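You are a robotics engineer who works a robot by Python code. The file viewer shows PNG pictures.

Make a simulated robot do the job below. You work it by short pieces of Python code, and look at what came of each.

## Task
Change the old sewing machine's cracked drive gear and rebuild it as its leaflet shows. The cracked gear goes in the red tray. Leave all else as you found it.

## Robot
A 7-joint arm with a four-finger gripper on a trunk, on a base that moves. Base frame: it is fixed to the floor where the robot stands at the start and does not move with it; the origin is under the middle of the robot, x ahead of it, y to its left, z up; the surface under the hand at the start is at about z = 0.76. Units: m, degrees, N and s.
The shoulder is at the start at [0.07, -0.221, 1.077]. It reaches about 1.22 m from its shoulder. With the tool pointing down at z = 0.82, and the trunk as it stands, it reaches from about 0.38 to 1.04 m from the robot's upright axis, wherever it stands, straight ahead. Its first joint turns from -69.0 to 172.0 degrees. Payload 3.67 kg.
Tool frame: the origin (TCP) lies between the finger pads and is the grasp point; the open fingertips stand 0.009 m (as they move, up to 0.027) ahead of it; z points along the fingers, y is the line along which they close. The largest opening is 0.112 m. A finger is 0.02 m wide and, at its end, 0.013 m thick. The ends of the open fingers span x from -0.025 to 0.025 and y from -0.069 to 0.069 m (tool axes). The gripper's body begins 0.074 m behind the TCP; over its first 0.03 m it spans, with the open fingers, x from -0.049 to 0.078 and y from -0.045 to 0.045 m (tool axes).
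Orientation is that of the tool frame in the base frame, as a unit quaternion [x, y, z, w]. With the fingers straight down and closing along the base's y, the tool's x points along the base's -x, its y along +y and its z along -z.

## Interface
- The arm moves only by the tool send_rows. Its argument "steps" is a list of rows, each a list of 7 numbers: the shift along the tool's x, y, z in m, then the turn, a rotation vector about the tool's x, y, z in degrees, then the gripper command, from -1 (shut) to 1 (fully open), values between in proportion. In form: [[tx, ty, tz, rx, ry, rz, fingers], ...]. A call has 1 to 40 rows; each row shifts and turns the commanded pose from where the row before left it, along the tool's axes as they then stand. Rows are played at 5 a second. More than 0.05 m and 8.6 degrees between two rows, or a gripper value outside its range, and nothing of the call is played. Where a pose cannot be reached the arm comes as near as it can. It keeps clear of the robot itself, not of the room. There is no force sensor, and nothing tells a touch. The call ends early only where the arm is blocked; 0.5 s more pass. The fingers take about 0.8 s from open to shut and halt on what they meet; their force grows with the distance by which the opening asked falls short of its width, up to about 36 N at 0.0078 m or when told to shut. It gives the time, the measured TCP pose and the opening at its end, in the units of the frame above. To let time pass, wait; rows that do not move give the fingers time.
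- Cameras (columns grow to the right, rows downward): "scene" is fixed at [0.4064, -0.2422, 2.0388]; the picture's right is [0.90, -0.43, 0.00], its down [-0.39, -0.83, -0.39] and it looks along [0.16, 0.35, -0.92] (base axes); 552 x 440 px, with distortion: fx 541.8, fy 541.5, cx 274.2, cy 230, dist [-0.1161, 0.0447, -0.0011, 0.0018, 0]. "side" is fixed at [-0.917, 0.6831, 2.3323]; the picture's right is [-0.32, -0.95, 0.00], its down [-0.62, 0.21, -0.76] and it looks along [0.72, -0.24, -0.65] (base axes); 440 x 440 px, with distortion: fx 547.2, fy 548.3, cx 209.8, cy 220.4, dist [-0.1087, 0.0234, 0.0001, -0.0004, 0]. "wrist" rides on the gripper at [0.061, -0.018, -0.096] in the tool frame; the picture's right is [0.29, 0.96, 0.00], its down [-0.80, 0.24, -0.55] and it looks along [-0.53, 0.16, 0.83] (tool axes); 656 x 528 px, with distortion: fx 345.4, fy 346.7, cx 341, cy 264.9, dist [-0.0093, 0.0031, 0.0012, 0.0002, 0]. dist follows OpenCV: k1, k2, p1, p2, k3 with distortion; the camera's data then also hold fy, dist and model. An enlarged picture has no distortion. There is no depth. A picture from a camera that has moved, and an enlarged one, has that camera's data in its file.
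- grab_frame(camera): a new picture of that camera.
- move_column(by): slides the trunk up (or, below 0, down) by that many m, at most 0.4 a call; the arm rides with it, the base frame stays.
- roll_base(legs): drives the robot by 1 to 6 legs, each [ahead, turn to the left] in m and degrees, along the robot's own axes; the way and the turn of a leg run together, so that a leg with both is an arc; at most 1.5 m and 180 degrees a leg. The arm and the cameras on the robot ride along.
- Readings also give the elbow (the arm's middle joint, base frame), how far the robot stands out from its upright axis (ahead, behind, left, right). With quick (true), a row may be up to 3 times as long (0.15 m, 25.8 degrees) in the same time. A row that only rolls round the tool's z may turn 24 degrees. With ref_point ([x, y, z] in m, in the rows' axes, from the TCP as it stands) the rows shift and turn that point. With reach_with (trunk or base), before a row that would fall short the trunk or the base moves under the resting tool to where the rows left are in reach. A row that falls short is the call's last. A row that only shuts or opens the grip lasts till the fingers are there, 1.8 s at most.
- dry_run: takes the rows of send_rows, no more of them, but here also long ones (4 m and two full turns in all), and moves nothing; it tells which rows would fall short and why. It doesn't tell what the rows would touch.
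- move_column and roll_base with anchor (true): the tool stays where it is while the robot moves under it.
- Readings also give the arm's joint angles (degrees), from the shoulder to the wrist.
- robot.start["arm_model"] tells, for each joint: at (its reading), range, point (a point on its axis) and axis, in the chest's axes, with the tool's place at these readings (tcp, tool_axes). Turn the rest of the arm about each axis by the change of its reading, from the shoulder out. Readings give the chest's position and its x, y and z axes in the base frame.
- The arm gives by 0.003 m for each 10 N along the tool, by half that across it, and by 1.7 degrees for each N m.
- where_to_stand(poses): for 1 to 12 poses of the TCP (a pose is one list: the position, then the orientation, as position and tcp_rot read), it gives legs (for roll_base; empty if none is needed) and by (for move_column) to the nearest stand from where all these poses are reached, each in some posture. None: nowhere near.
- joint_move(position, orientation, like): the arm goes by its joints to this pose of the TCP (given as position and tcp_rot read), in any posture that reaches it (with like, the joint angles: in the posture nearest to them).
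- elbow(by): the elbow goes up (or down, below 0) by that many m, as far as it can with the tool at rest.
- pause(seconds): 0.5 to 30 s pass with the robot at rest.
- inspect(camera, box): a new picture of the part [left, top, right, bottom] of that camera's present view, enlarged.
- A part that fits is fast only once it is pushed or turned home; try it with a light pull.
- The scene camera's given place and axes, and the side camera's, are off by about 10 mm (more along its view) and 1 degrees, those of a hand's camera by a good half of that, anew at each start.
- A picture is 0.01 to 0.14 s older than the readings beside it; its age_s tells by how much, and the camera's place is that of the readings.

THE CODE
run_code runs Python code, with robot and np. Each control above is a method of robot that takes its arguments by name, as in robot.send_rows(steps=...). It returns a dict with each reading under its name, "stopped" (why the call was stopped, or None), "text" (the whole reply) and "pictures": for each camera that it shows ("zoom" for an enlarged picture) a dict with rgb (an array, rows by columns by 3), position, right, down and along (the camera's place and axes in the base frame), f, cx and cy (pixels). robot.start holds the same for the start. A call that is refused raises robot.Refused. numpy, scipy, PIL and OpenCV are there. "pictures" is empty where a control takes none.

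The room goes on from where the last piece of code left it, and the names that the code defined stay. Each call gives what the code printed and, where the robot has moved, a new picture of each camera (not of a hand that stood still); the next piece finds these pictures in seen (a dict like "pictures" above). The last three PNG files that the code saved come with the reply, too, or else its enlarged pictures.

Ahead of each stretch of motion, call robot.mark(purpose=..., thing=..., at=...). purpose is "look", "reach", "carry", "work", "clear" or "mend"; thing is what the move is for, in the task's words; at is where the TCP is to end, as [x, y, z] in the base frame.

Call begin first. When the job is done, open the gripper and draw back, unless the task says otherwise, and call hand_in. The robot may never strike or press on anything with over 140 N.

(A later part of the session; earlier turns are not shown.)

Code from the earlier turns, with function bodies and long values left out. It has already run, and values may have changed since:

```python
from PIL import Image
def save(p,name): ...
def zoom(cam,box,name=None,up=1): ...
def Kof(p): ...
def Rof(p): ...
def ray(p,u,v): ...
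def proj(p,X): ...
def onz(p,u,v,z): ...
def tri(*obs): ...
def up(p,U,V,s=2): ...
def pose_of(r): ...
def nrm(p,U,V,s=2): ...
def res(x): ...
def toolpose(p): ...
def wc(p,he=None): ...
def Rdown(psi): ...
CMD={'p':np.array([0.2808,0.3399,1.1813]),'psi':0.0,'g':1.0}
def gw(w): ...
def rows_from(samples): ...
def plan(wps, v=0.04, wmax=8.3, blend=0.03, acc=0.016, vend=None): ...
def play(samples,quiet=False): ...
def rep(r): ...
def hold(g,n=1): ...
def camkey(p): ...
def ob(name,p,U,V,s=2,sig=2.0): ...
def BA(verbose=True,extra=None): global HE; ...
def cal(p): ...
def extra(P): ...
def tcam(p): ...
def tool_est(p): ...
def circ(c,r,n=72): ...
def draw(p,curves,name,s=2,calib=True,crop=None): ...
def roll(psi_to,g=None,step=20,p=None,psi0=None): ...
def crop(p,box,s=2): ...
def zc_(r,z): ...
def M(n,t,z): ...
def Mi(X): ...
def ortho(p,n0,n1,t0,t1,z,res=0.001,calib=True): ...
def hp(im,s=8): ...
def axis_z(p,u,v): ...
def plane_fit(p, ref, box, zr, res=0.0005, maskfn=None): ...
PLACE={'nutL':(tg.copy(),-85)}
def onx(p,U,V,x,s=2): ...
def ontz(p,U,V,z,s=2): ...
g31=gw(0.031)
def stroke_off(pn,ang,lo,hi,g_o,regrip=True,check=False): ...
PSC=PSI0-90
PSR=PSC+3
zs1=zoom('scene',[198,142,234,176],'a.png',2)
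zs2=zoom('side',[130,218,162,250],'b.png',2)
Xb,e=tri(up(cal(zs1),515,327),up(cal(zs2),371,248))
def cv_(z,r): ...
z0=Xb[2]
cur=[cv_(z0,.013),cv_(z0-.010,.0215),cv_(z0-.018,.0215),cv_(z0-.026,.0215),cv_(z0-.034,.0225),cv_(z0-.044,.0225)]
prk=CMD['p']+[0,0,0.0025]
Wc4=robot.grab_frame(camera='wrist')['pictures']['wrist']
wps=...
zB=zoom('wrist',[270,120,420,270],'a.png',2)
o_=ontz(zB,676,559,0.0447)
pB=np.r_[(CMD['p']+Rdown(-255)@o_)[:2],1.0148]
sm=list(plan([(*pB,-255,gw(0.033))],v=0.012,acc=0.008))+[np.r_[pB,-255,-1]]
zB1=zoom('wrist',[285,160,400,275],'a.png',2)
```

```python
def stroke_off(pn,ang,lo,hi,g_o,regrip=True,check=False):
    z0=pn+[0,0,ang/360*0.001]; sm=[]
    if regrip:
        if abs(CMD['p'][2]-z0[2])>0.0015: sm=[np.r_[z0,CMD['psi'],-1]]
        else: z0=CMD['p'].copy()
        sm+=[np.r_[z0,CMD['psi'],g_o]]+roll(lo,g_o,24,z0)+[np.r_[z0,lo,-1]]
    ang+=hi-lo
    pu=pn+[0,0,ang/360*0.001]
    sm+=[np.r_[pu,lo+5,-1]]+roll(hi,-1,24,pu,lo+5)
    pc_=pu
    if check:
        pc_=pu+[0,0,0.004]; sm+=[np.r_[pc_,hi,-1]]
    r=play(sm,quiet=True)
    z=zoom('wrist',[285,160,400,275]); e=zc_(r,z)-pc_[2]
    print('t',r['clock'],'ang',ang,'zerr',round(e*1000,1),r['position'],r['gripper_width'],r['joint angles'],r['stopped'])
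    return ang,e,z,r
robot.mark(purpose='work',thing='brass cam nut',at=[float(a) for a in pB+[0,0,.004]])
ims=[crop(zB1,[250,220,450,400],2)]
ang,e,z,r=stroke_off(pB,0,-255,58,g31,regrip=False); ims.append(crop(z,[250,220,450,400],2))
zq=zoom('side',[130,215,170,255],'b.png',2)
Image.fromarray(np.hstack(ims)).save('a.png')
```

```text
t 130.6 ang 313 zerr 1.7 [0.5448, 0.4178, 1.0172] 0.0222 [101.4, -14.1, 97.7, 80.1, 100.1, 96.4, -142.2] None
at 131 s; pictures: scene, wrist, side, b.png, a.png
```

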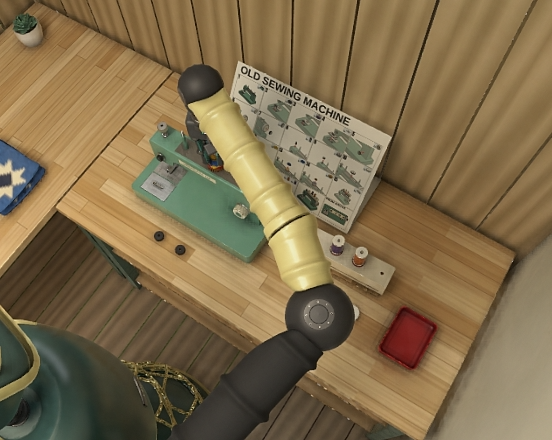

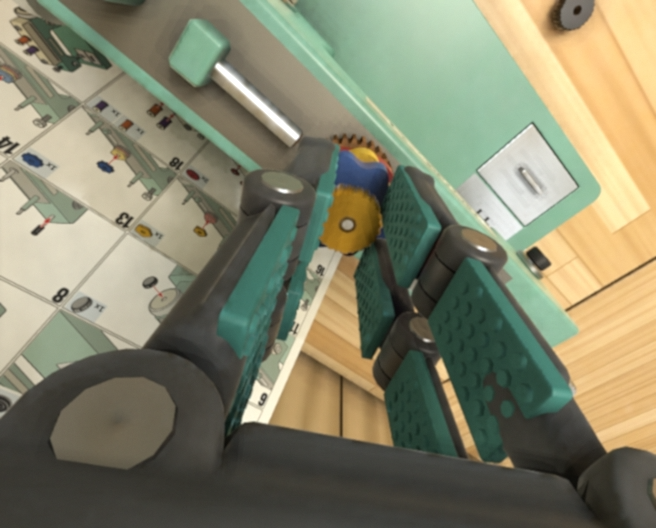

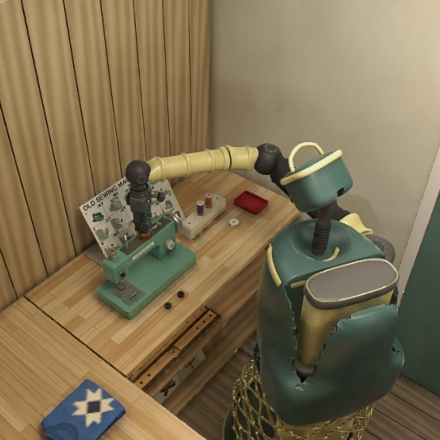

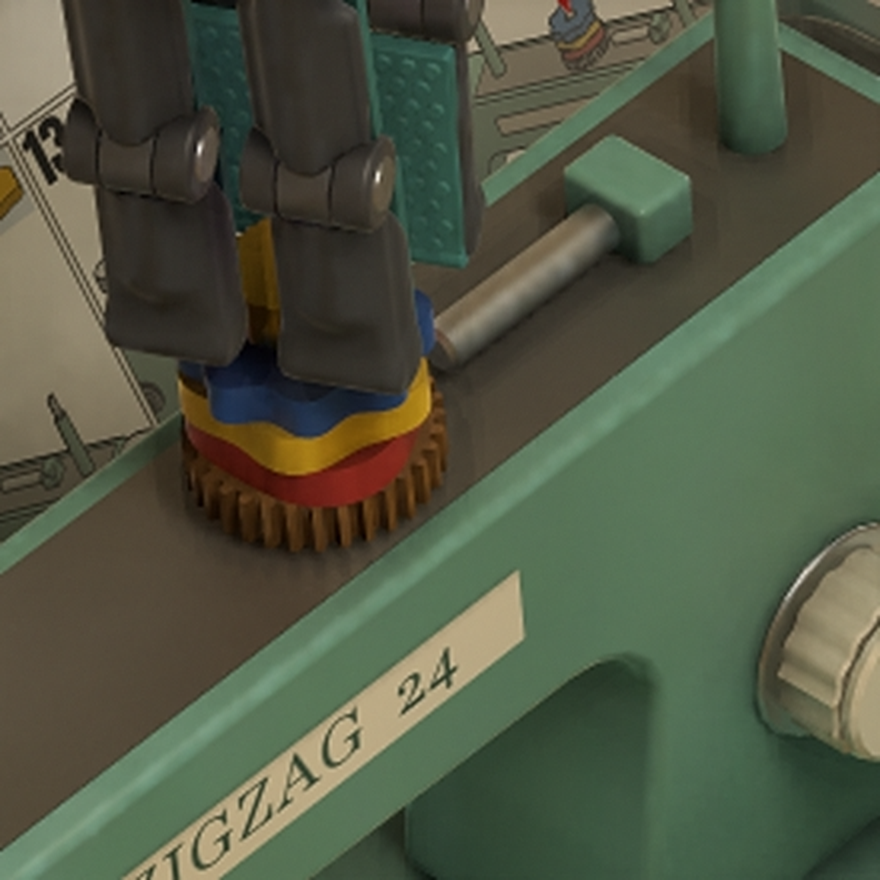

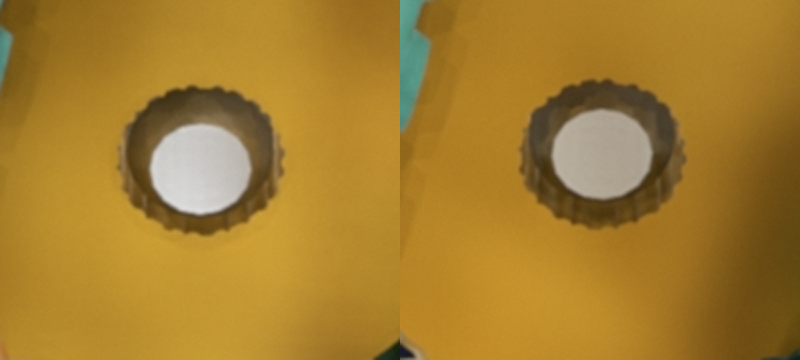

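```python
pB1=pB-[0,0,0.0012]; ims=[]
for i in range(3):
    ang,e,z,r=stroke_off(pB1,ang,-250,58,g31); ims.append(crop(z,[250,220,450,400],2))
    if r['stopped']: break
Image.fromarray(np.hstack(ims)).save('a.png'); save(z,'b.png')
```

```text
t 138.5 ang 621 zerr 2.7 [0.5453, 0.4177, 1.0181] 0.0215 [101.4, -14.2, 97.9, 79.9, 100.1, 96.6, -142.0] None
t 146.4 ang 929 zerr 2.2 [0.5453, 0.4177, 1.0183] 0.022 [100.9, -14.1, 98.2, 80.1, 99.6, 96.8, -142.2] None
t 154.4 ang 1237 zerr 1.8 [0.5453, 0.4179, 1.0184] 0.022 [100.9, -14.3, 98.1, 80.0, 99.5, 97.0, -142.0] None
at 154 s; pictures: scene, wrist, side, a.png, b.png
```

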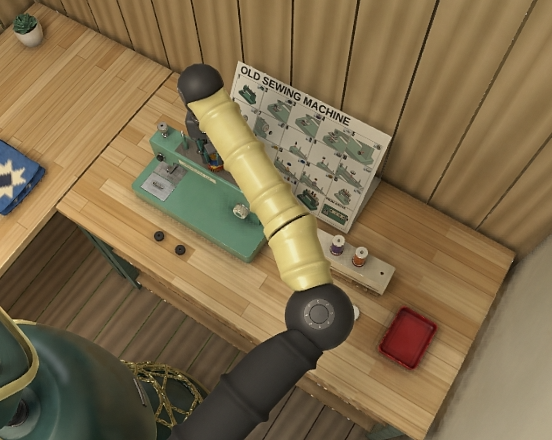

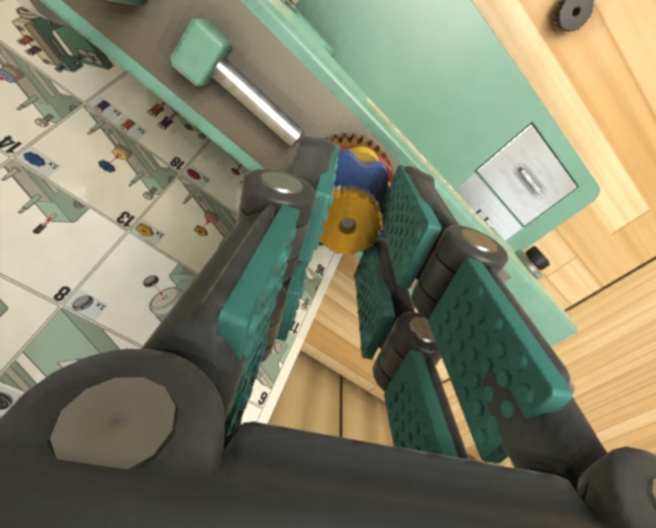

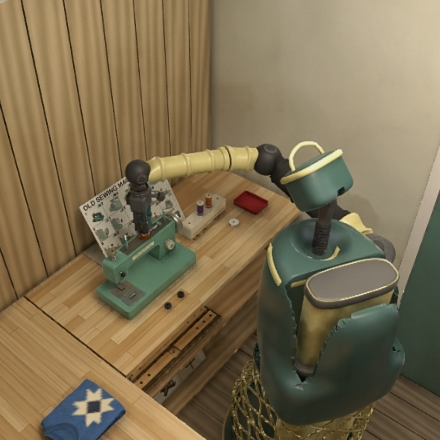

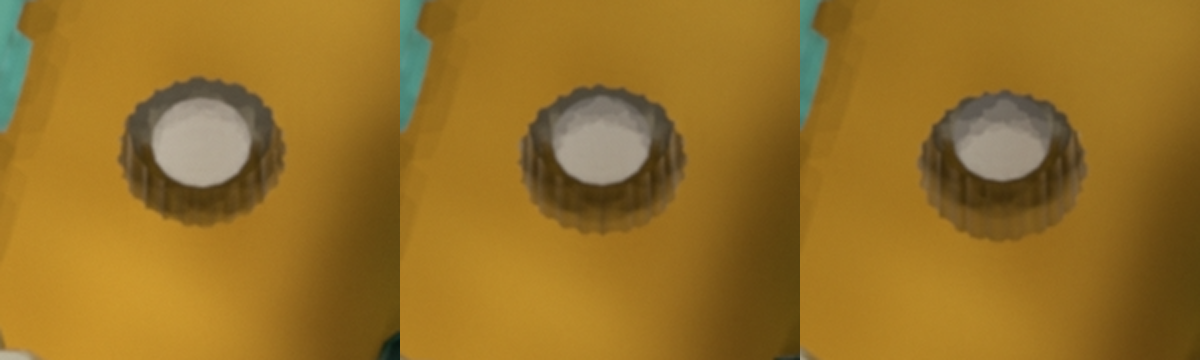

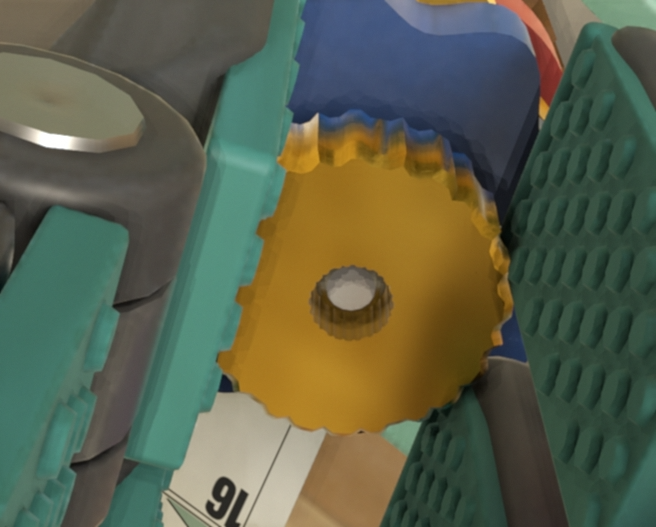

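```python
ang,e,z,r=stroke_off(pB1-[0,0,0.0005],ang,-250,-10,g31,check=True)
save(z,'b.png')
```

```text
t 162.0 ang 1477 zerr 1.3 [0.5456, 0.4189, 1.0224] 0.0224 [103.7, -14.0, 95.8, 79.9, 102.6, 94.6, -74.7] None
at 162 s; pictures: scene, wrist, side, b.png
```

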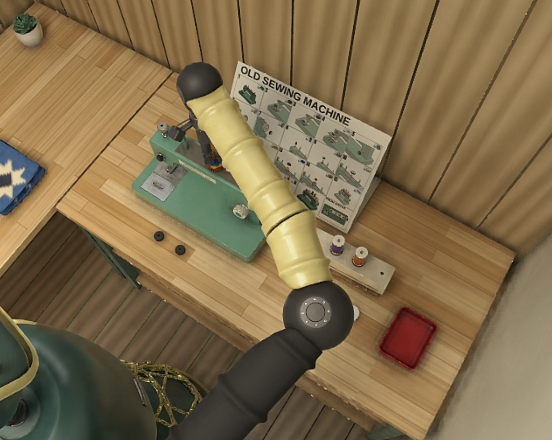

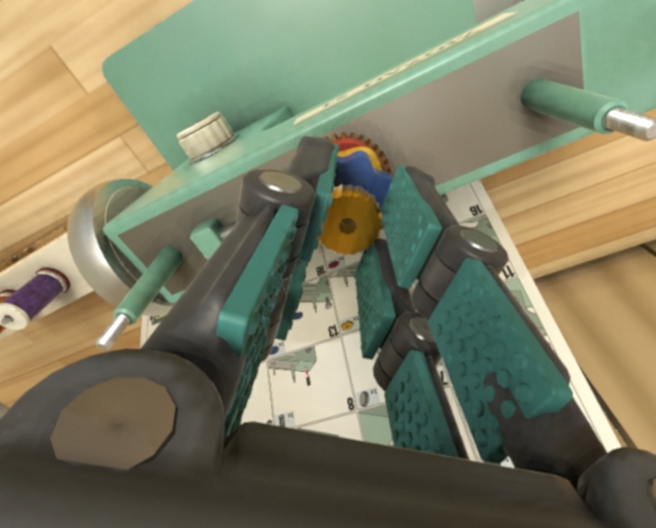

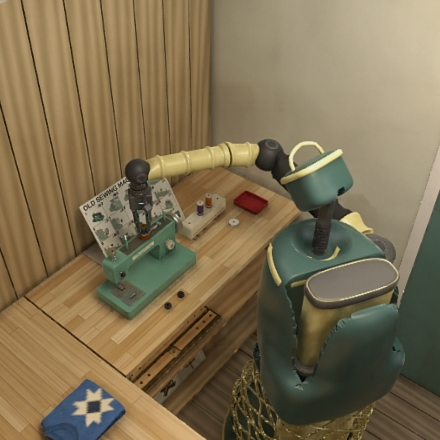

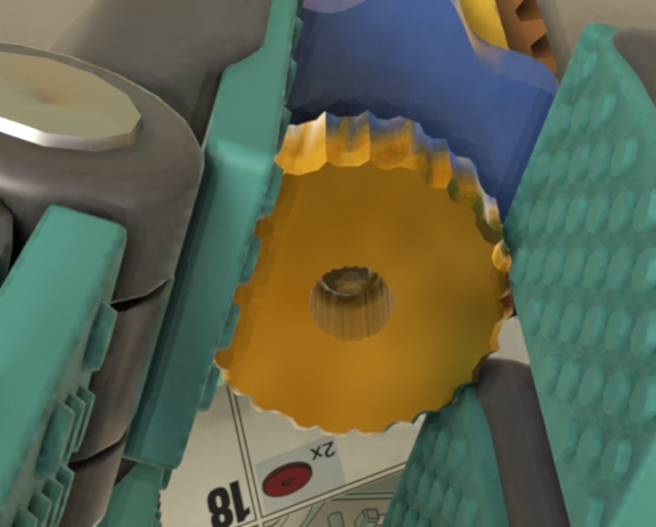

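```python
ntop=axis_z(z,352,303)[2]; print(ntop)
tg=M(0.505,-0.01,0.7911-0.0316+ntop+0.010+0.0003); c0=CMD['p']
sm=plan([(c0[0],c0[1],1.055,-10,-1),(*M(0.55,-0.035,1.04),-25,-1),(*M(0.505,-0.01,0.87),-40,-1),(*tg,-42,-1)],blend=[0.012,0.07,0.04],vend=0.007)
print(len(sm),robot.dry_run(steps=rows_from(sm))['text'])
robot.mark(purpose='carry',thing='brass cam nut',at=[float(a) for a in tg])
r=play(sm)
za=zoom('wrist',[285,160,400,275],'a.png',2); print(toolpose(za)[0])
zs3=zoom('scene',[198,142,234,176],'b.png',2); zs4=zoom('side',[130,218,162,250],'c.png',2)
```

```text
0.02011878146052122
14 every row is in reach
t 165.3 pos [0.422  0.2753 0.7917] err mm [-0.9 -0.9  1.8] psi -42.0 roterr [-0.21  0.08 -0.09] w 0.0224 q [94.1, -2.2, 79.7, 113.1, 89.9, 78.8, -23.0]
[0.4214 0.2761 0.7924]
at 165 s; pictures: scene, wrist, side, a.png, b.png, c.png
```

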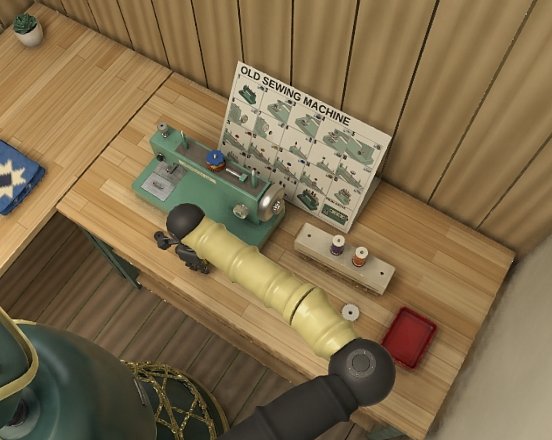

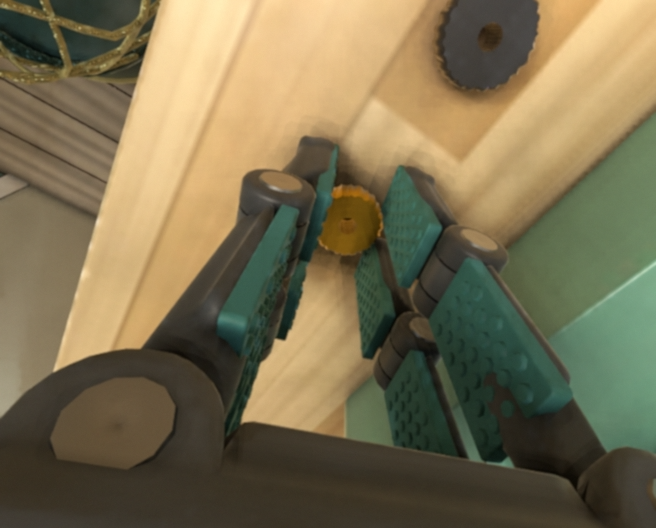

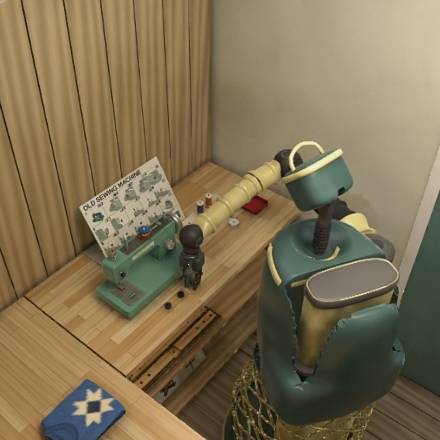

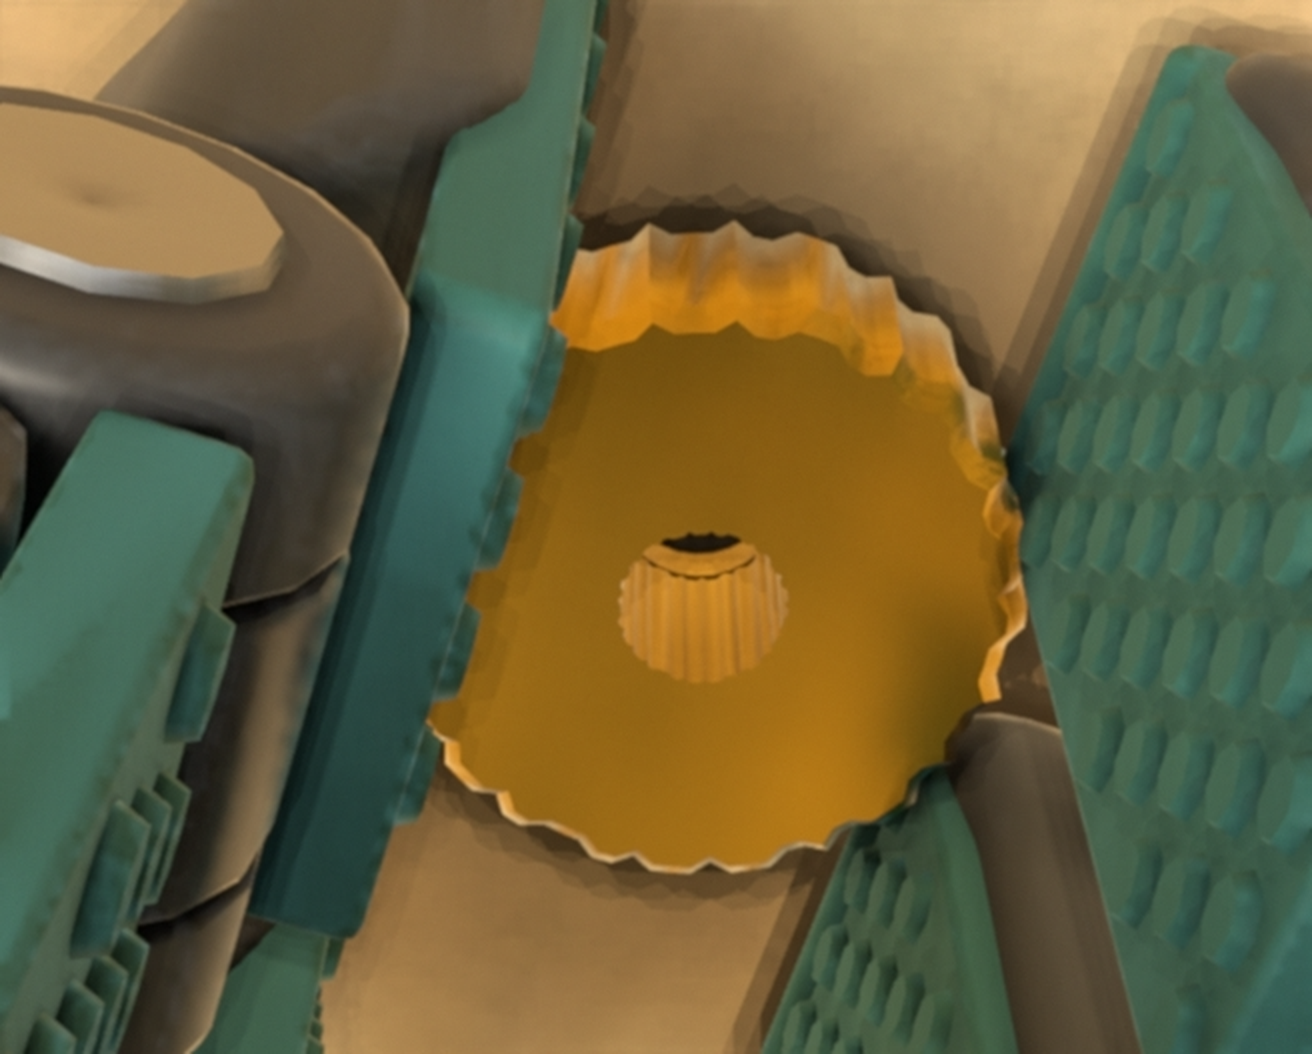

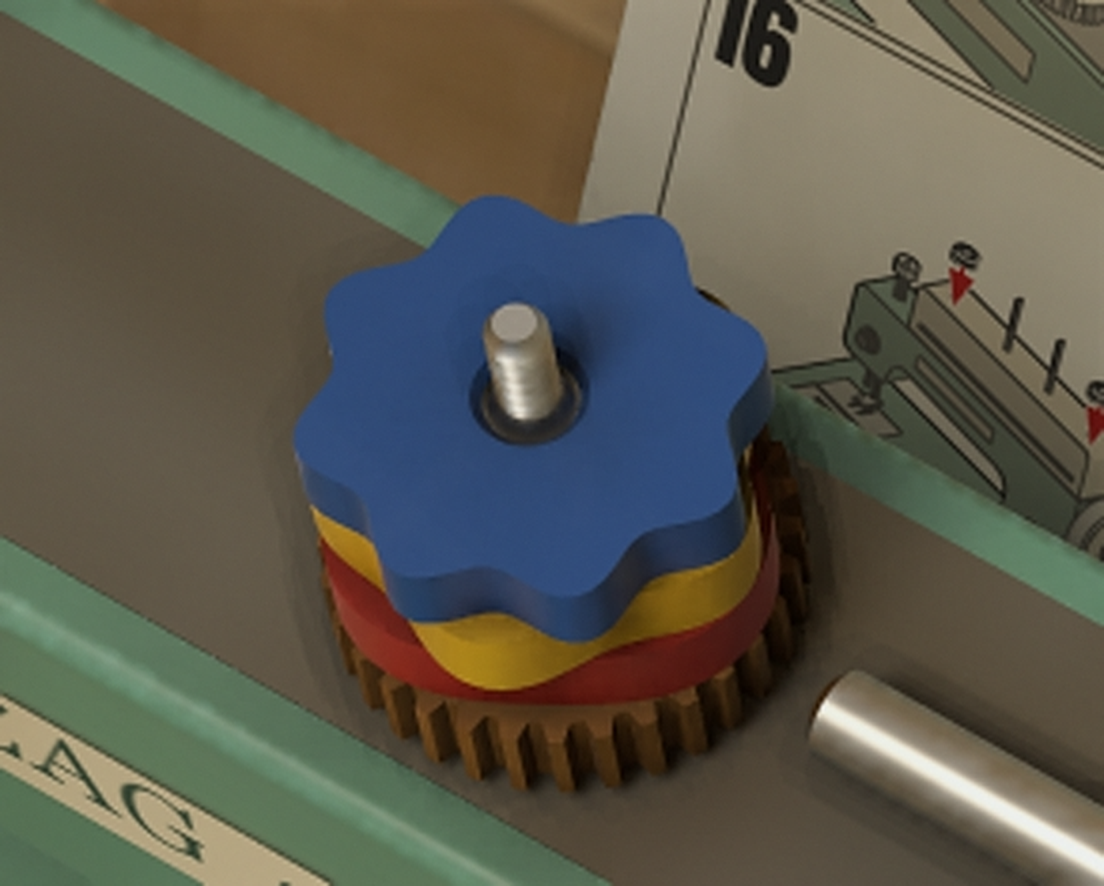

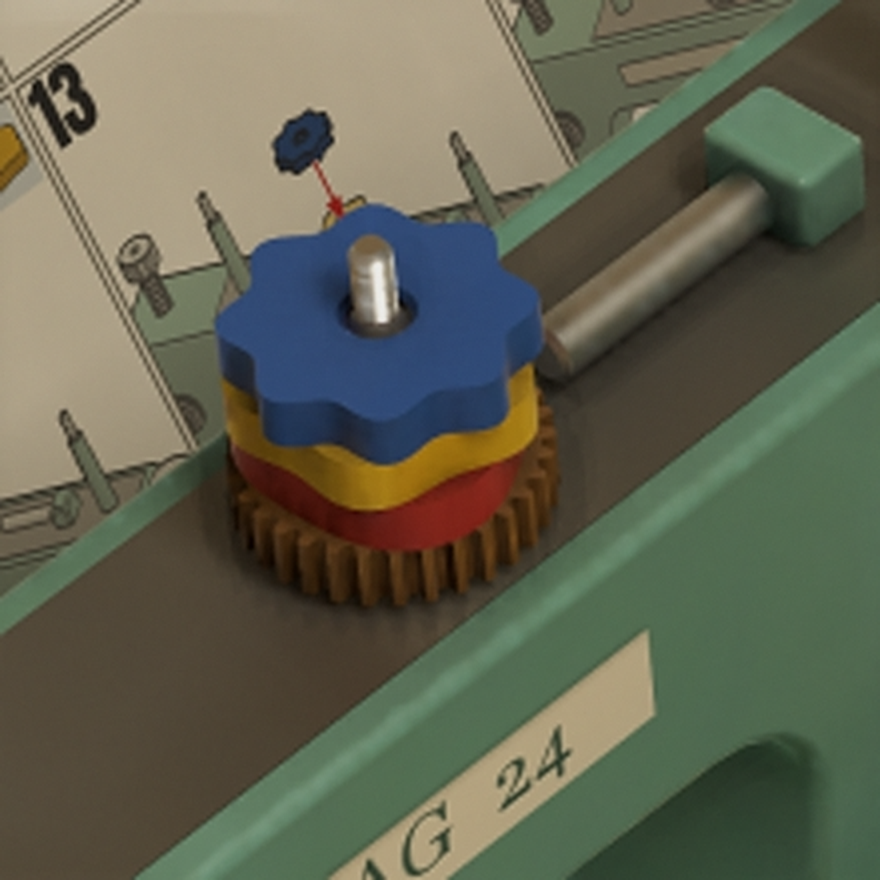

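```python
PLACE['brass']=(tg.copy(),-42)
Xc,e=tri(up(cal(zs3),529,396),up(cal(zs4),377,312)); print(Xc,Mi(Xc),e)
Xs,e=tri(up(cal(zs3),515,323),up(cal(zs4),371,247)); print('shaft top',Xs,Mi(Xs),e)
print('rod end',[Mi(tri(up(cal(zs3),833,712),up(cal(zs4),553,357))[0])])
print('hole dia',np.linalg.norm(onz(*up(cal(zs3),469,400),Xc[2])-onz(*up(cal(zs3),590,392),Xc[2])))
robot.mark(purpose='clear',thing='brass cam nut',at=[float(a) for a in tg+[0,0,0.03]])
r=play([np.r_[tg,-42,gw(0.04)]],quiet=True)
pS=np.array([0.5452,0.4194]); PSb=PSC+22.5
robot.mark(purpose='reach',thing='blue cam',at=[0.5452,0.4194,1.0043])
wps=[(*(tg+[0,0,0.06]),-42,gw(0.045)),(*M(0.55,-0.045,1.07),PSb,gw(0.054)),(*pS,1.07,PSb,gw(0.054)),(*pS,1.03,PSb,gw(0.054))]
r=play(plan(wps,blend=[0.03,0.07,0.02]))
zC=zoom('wrist',[270,120,420,270],'a.png',2); print(toolpose(zC)[0])
```

```text
[0.545  0.4195 0.9857] [ 0.6845 -0.0667  0.9857] [0.0002, 0.0002]
shaft top [0.5451 0.4195 0.9974] [ 0.6846 -0.0667  0.9974] [0.0, 0.0]
rod end [array([ 0.6841, -0.037 ,  0.957 ])]
hole dia 0.010774519762070042
t 168.8 pos [0.545  0.4212 1.0342] err mm [-0.2  1.8  4.2] psi -35.5 roterr [ 0.07  0.22 -0.26] w 0.0532 q [106.1, -13.9, 94.6, 79.3, 105.4, 93.5, -49.8]
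[0.5441 0.4197 1.0328]
at 169 s; pictures: scene, wrist, side, a.png
```

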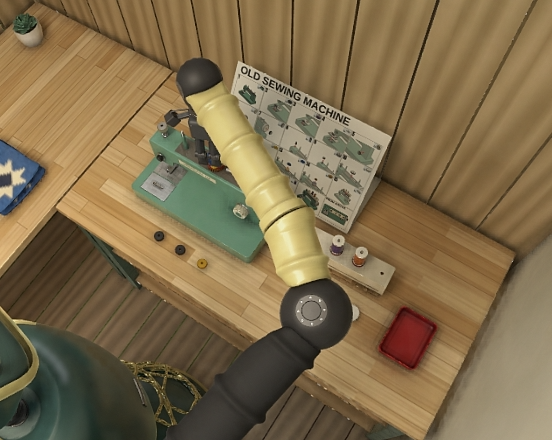

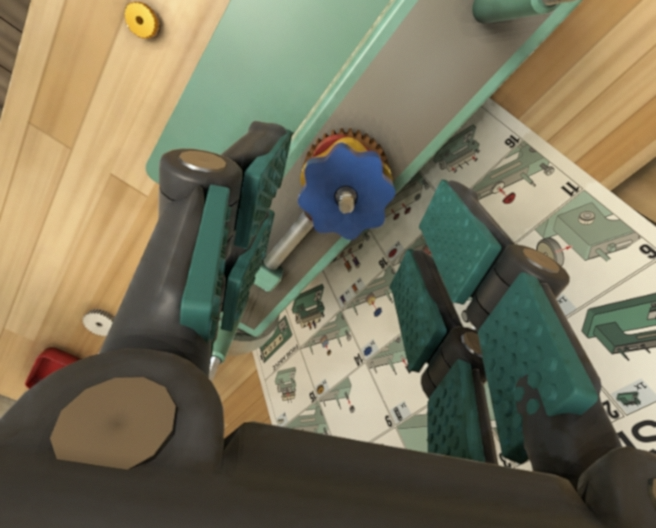

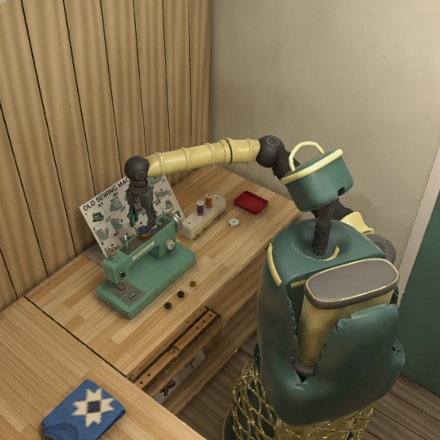

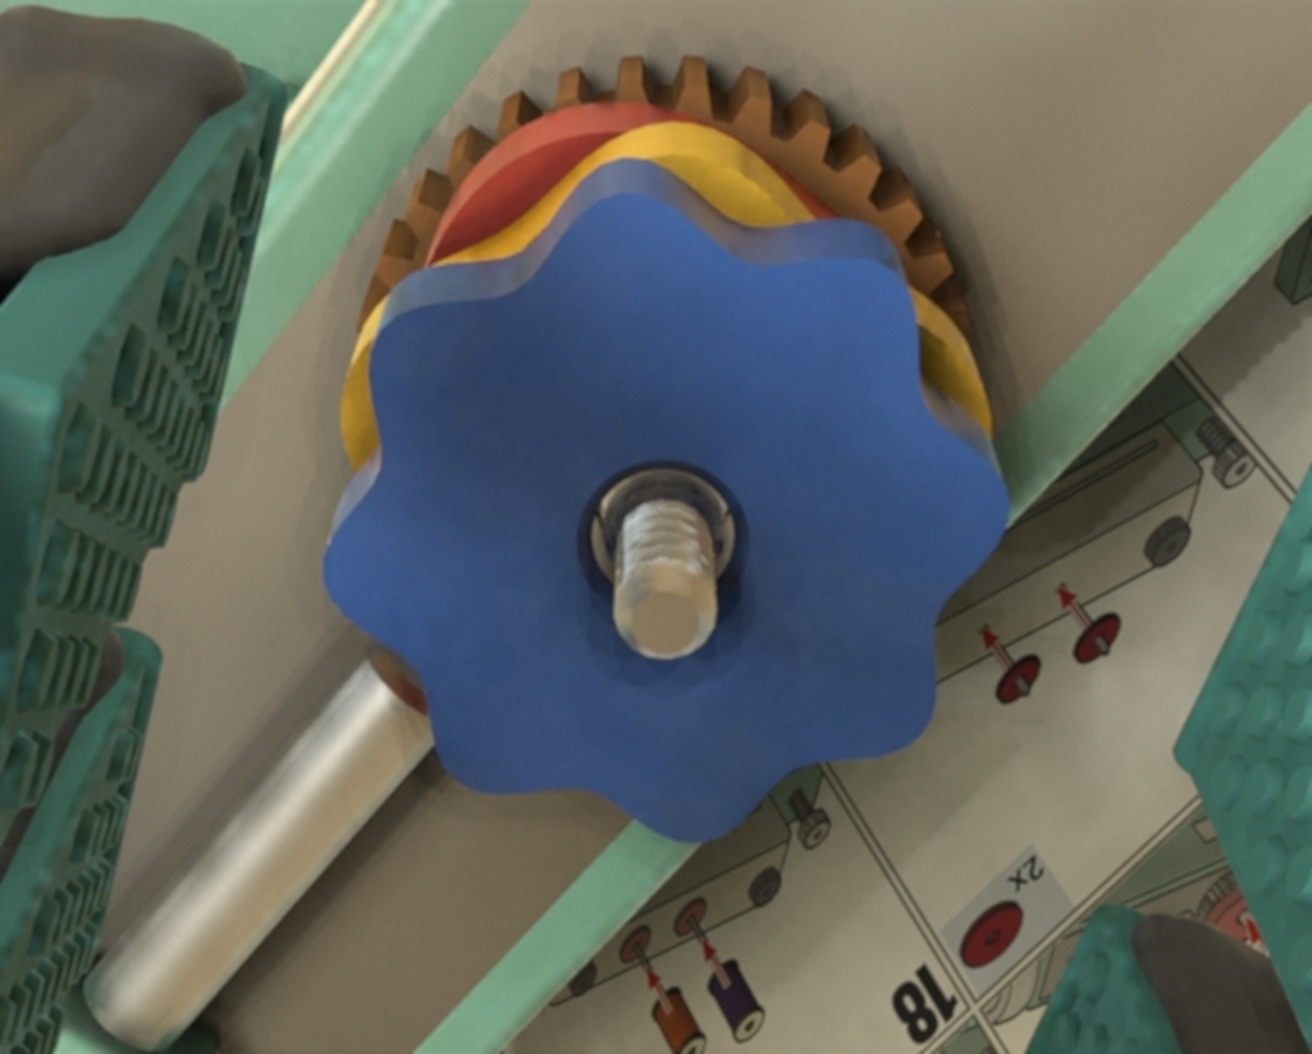

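```python
print(ontz(zC,665,625,0.0356),ontz(zC,663,542,0.0473),axis_z(zC,332.2,312.2),axis_z(zC,331.2,270.7))
a,b=ontz(zC,324,570,0.0473),ontz(zC,1010,510,0.0473); print(a,b,np.linalg.norm(a-b))
o_=ontz(zC,663,542,0.0473)
pg=np.r_[(CMD['p']+Rdown(PSb)@o_*0.6)[:2],1.0032]; print(pg)
sm=list(plan([(*pg,PSb,gw(0.05))],v=0.012,acc=0.008))+[np.r_[pg,PSb,gw(0.03)]]
r=play(sm)
zC1=zoom('wrist',[270,140,420,290],'a.png',2)
zC2=zoom('side',[130,215,170,255],'b.png',2)
```

```text
[-0.0004 -0.0003  0.0356] [-0.0003 -0.0003  0.0473] [-0.0001 -0.0004  0.0349] [-0.0001 -0.0004  0.0468]
[-0.0083 -0.0197  0.0473] [0.0079 0.0191 0.0473] 0.041975918286887355
[0.5453 0.4191 1.0032]
t 170.4 pos [0.5448 0.4187 1.0059] err mm [-0.5 -0.4  2.7] psi -35.5 roterr [-0.07  0.14 -0.41] w 0.0388 q [104.1, -13.8, 93.6, 80.4, 103.6, 92.4, -49.3]
at 170 s; pictures: scene, wrist, side, a.png, b.png
```

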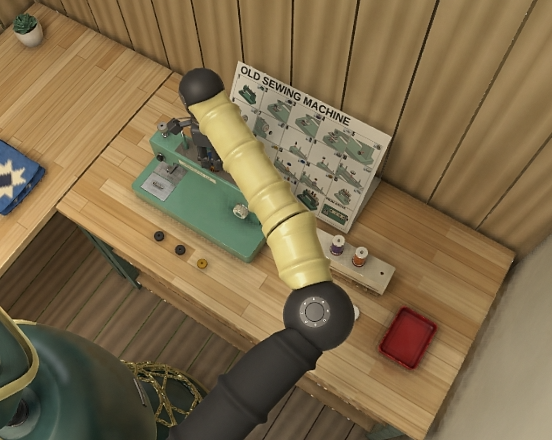

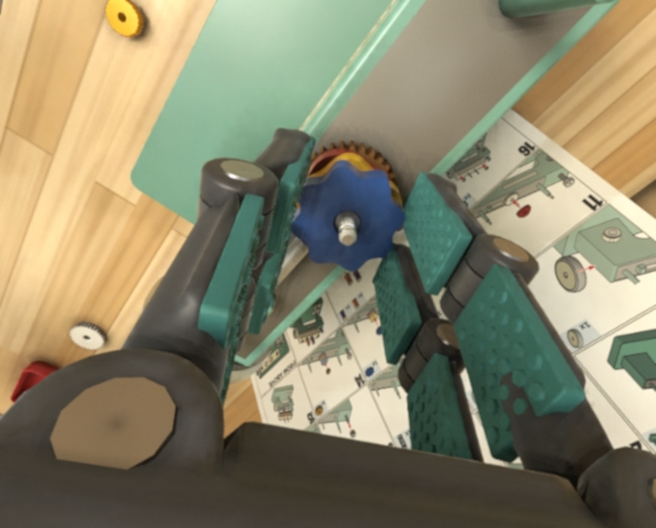

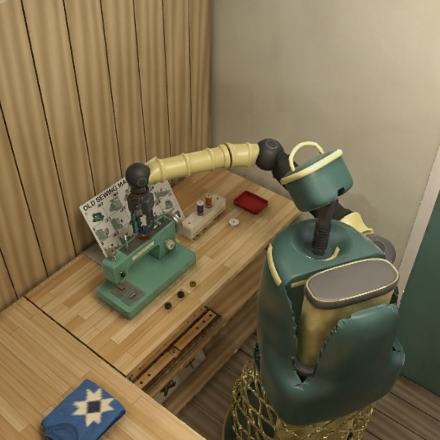

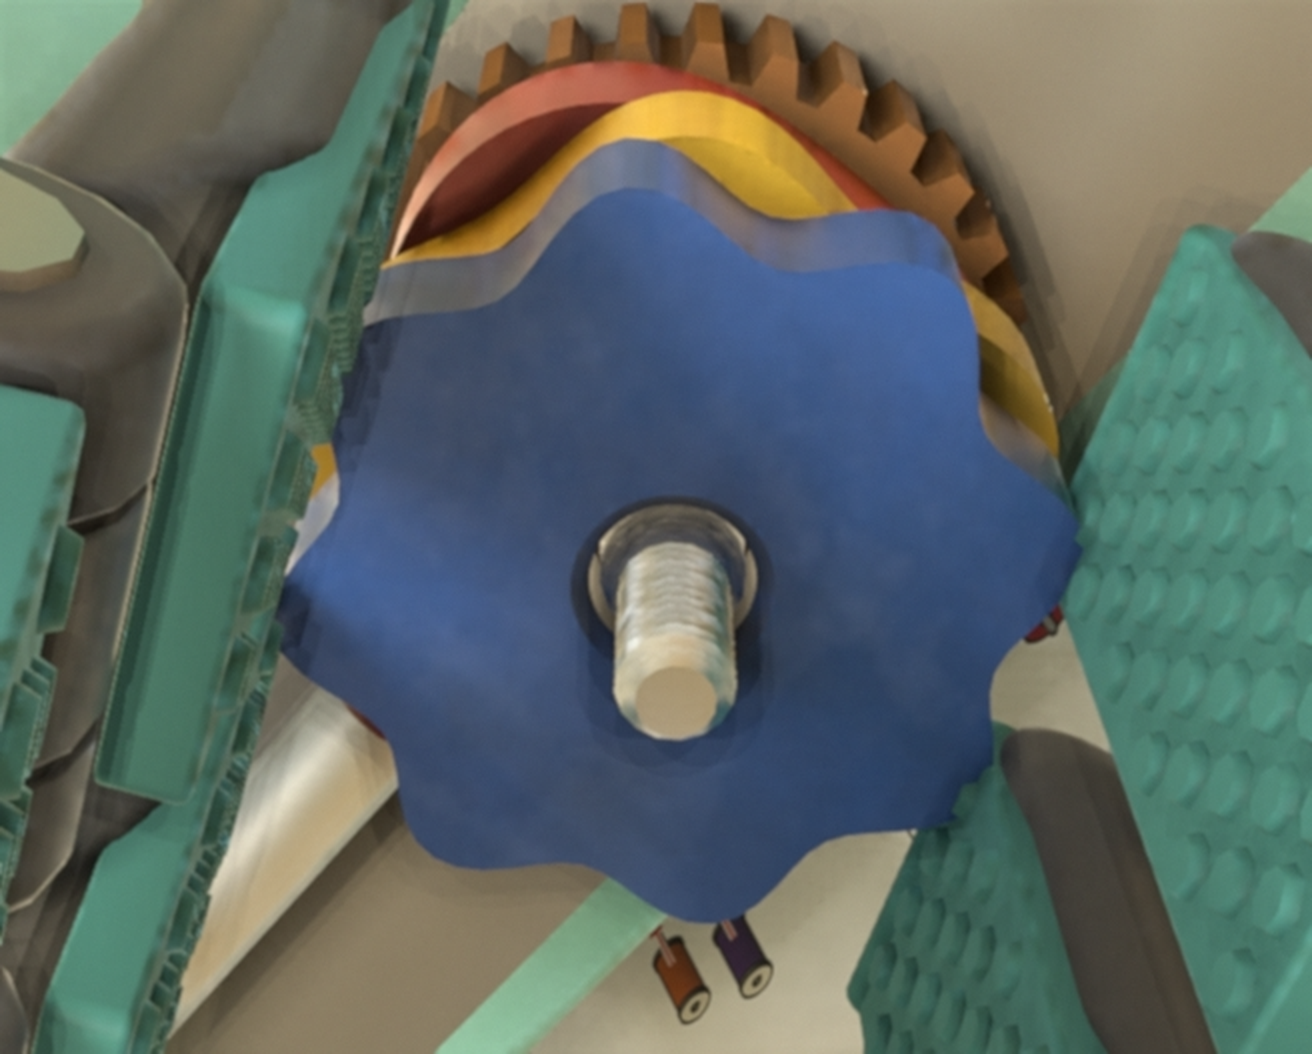

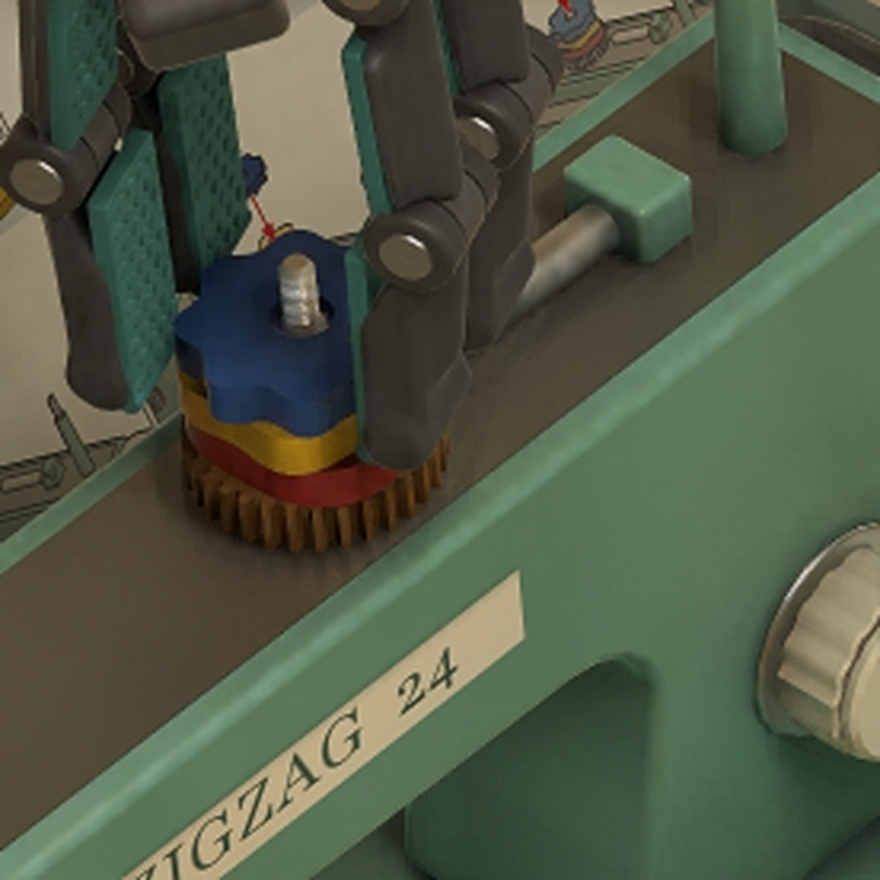

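```python
ctop=axis_z(zC1,335.7,290.7); print(ctop)
GR={'blue':(pg.copy(),PSb,ctop[2],zC1)}
tg=M(0.505,0.06,0.7911-0.0316+ctop[2]+0.008+0.0002)
robot.mark(purpose='carry',thing='blue cam',at=[float(a) for a in tg])
def carry_off(pg,psi,g,tg,psi2,zup=1.062,via=None):
    n,t,_=Mi(tg); t0=Mi(pg)[1]
    sm=list(plan([(pg[0],pg[1],zup,psi,g),(*M(0.55,t0+(t-t0)*0.55,zup-0.015),(psi+psi2)/2,g),(tg[0],tg[1],0.87,psi2,g),(*tg,psi2,g)],blend=[0.012,0.07,0.04],acc=0.009,vend=0.007))
    return sm
sm=carry_off(pg,PSb,gw(0.03),tg,PSb,zup=1.055)
for q in sm[:7]: print(Mi(q[:3]))
r=play(sm)
za=zoom('wrist',[270,140,420,290],'a.png',2); print(toolpose(za)[0])
zs5=zoom('scene',[198,142,234,176],'b.png',2); zs6=zoom('side',[130,218,162,250],'c.png',2)
```

```text
[-0.     -0.0001  0.0229]
[ 0.6845 -0.0663  1.0094]
[ 0.6845 -0.0663  1.0245]
[ 0.6838 -0.0659  1.0485]
[ 0.6566 -0.0519  1.0519]
[ 0.6217 -0.0339  1.048 ]
[ 0.5874 -0.0156  1.0413]
[0.5581 0.0027 1.0226]
t 174.1 pos [0.4576 0.2172 0.7917] err mm [-2.4  0.3  1.1] psi -35.5 roterr [-0.07  0.14 -0.41] w 0.0388 q [92.4, 6.0, 80.4, 116.6, 88.0, 80.5, -33.7]
[0.4592 0.216  0.7922]
at 174 s; pictures: scene, wrist, side, a.png, b.png, c.png
```

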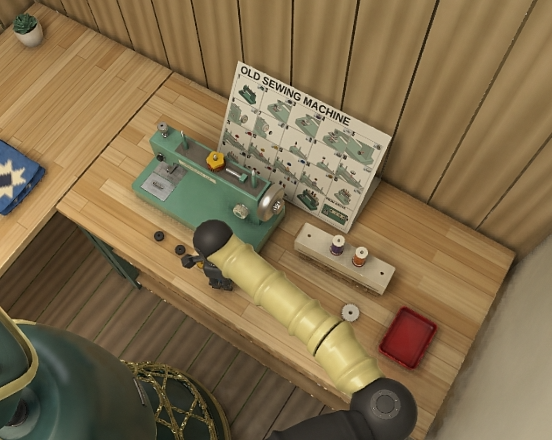

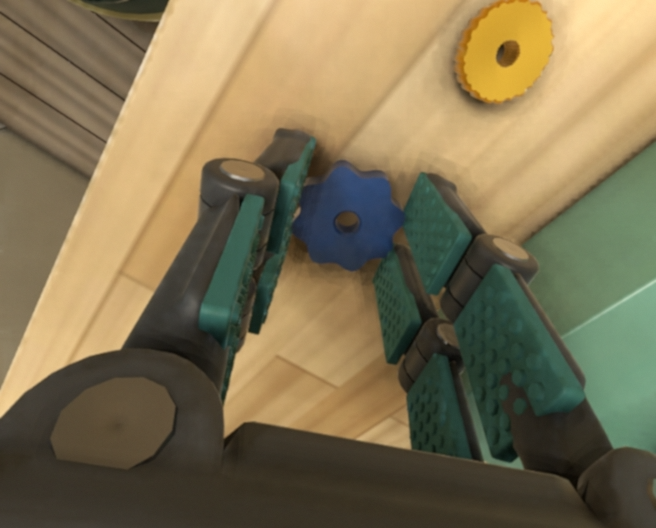

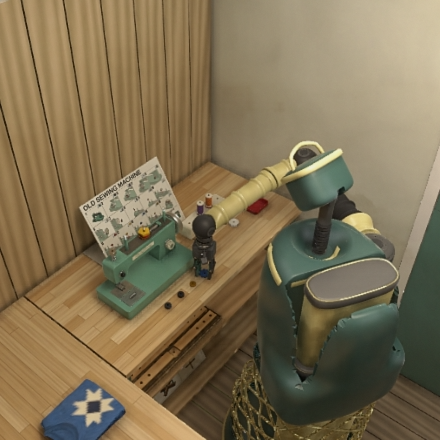

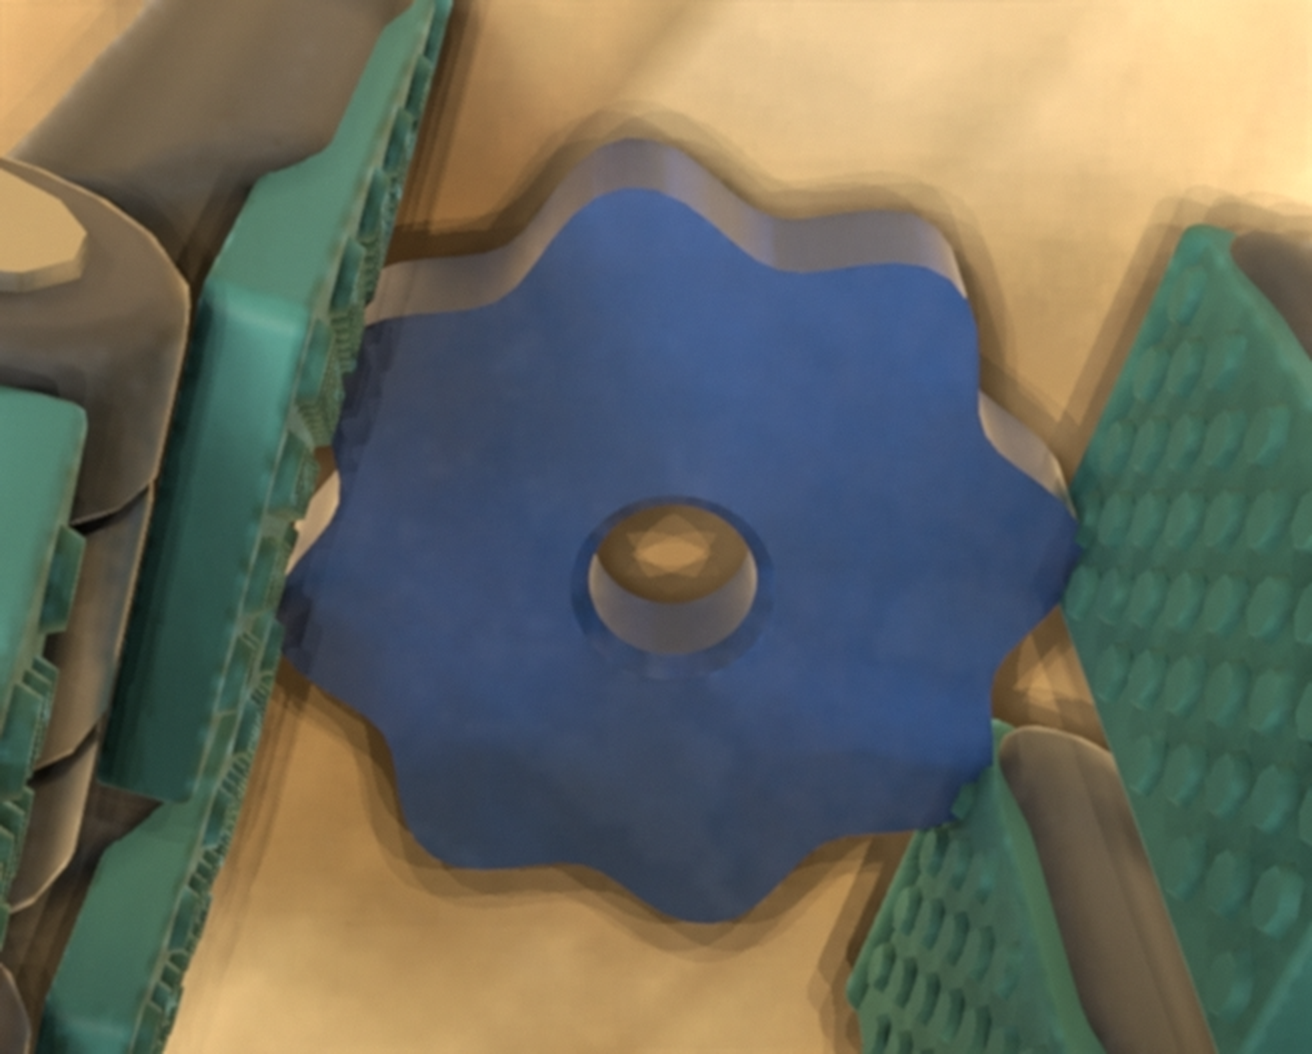

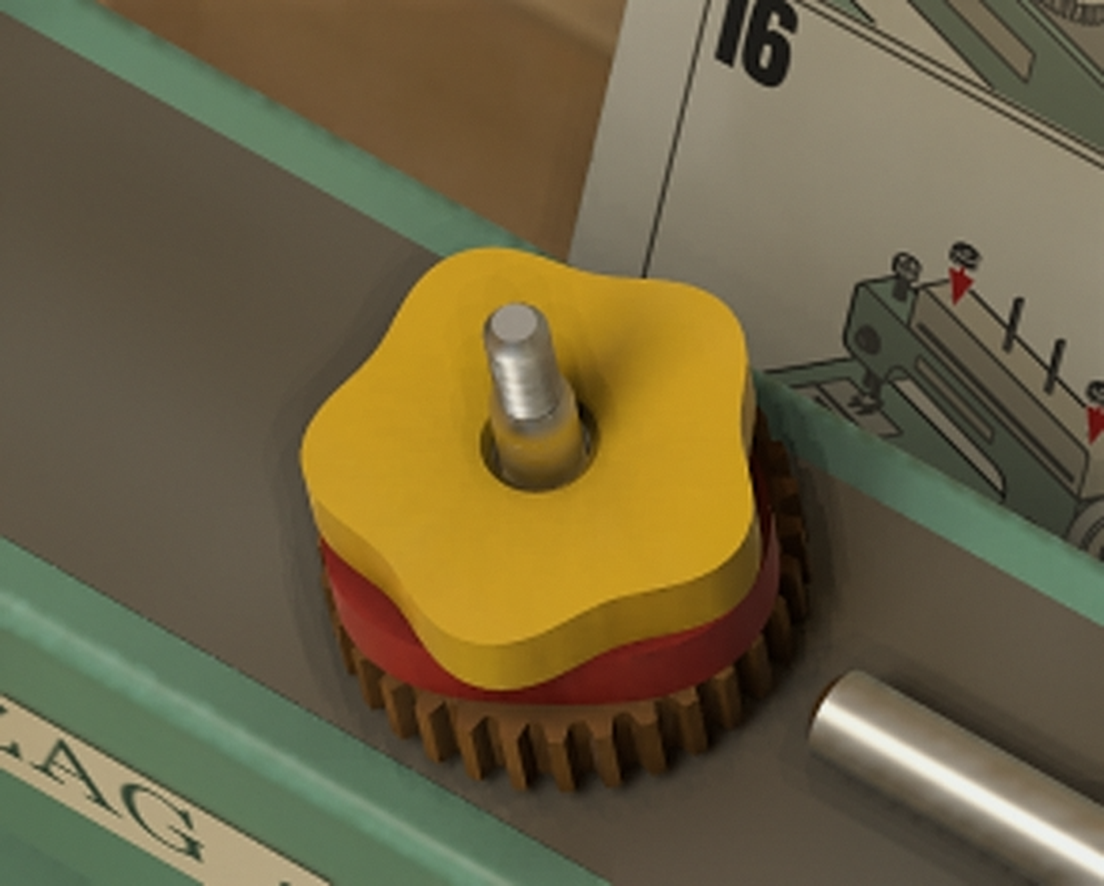

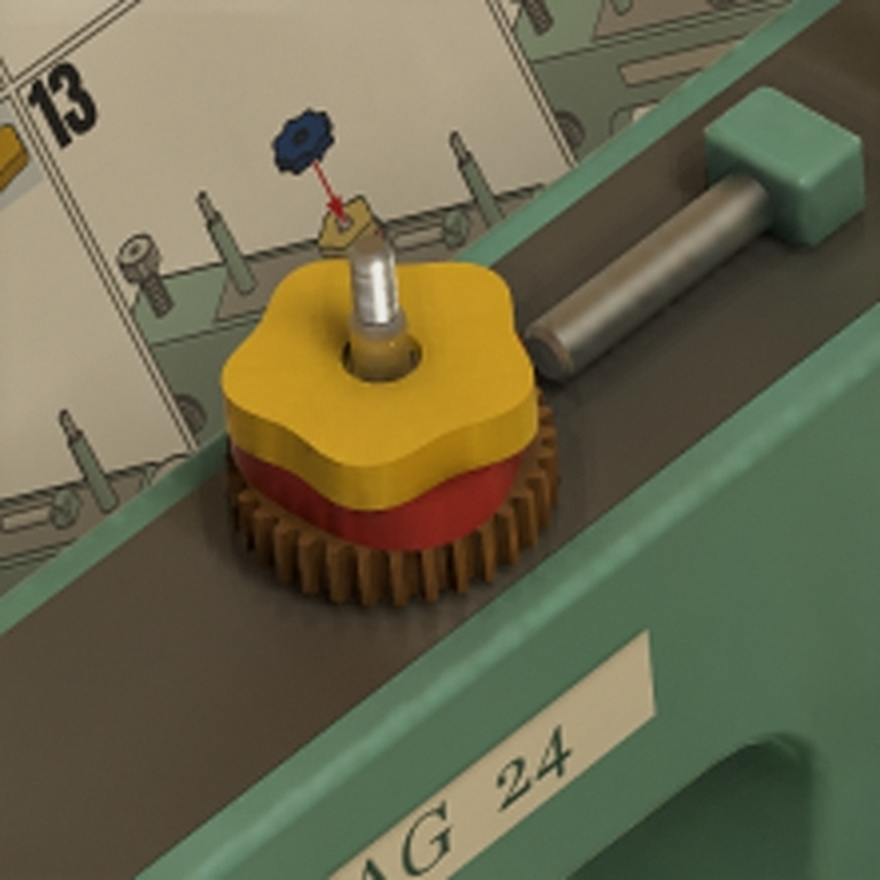

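```python
a,b=ontz(zC,627,192,0.0473),ontz(zC,692,842,0.0473); print(a,b,np.linalg.norm(a-b),(a+b)/2)
for z_ in (0.019,0.0205,0.022,0.0235):
    a,b=ontz(zC1,635,188,z_),ontz(zC1,707,922,z_); print(z_,np.linalg.norm(a-b),(a+b)/2,ontz(zC1,676,701,z_-0.0117))
print(tri(up(cal(zs5),539,438),up(cal(zs6),382,353))[0])
zq=zoom('side',[190,255,222,287],'a.png',2)
```

```text
[ 0.019  -0.0086  0.0473] [-0.0198  0.0079  0.0473] 0.04220078299911664 [-0.0004 -0.0004  0.0473]
0.019 0.041535415844097166 [ 0.0015 -0.0005  0.019 ] [ 0.0016 -0.0006  0.0073]
0.0205 0.04209766623800627 [ 0.0008 -0.0002  0.0205] [ 0.0008 -0.0003  0.0088]
0.022 0.042659916631915366 [0.    0.    0.022] [ 0.     -0.      0.0103]
0.0235 0.04322216702582446 [-0.0007  0.0003  0.0235] [-0.0008  0.0003  0.0118]
[0.545  0.4194 0.9785]
at 174 s; pictures: a.png
```

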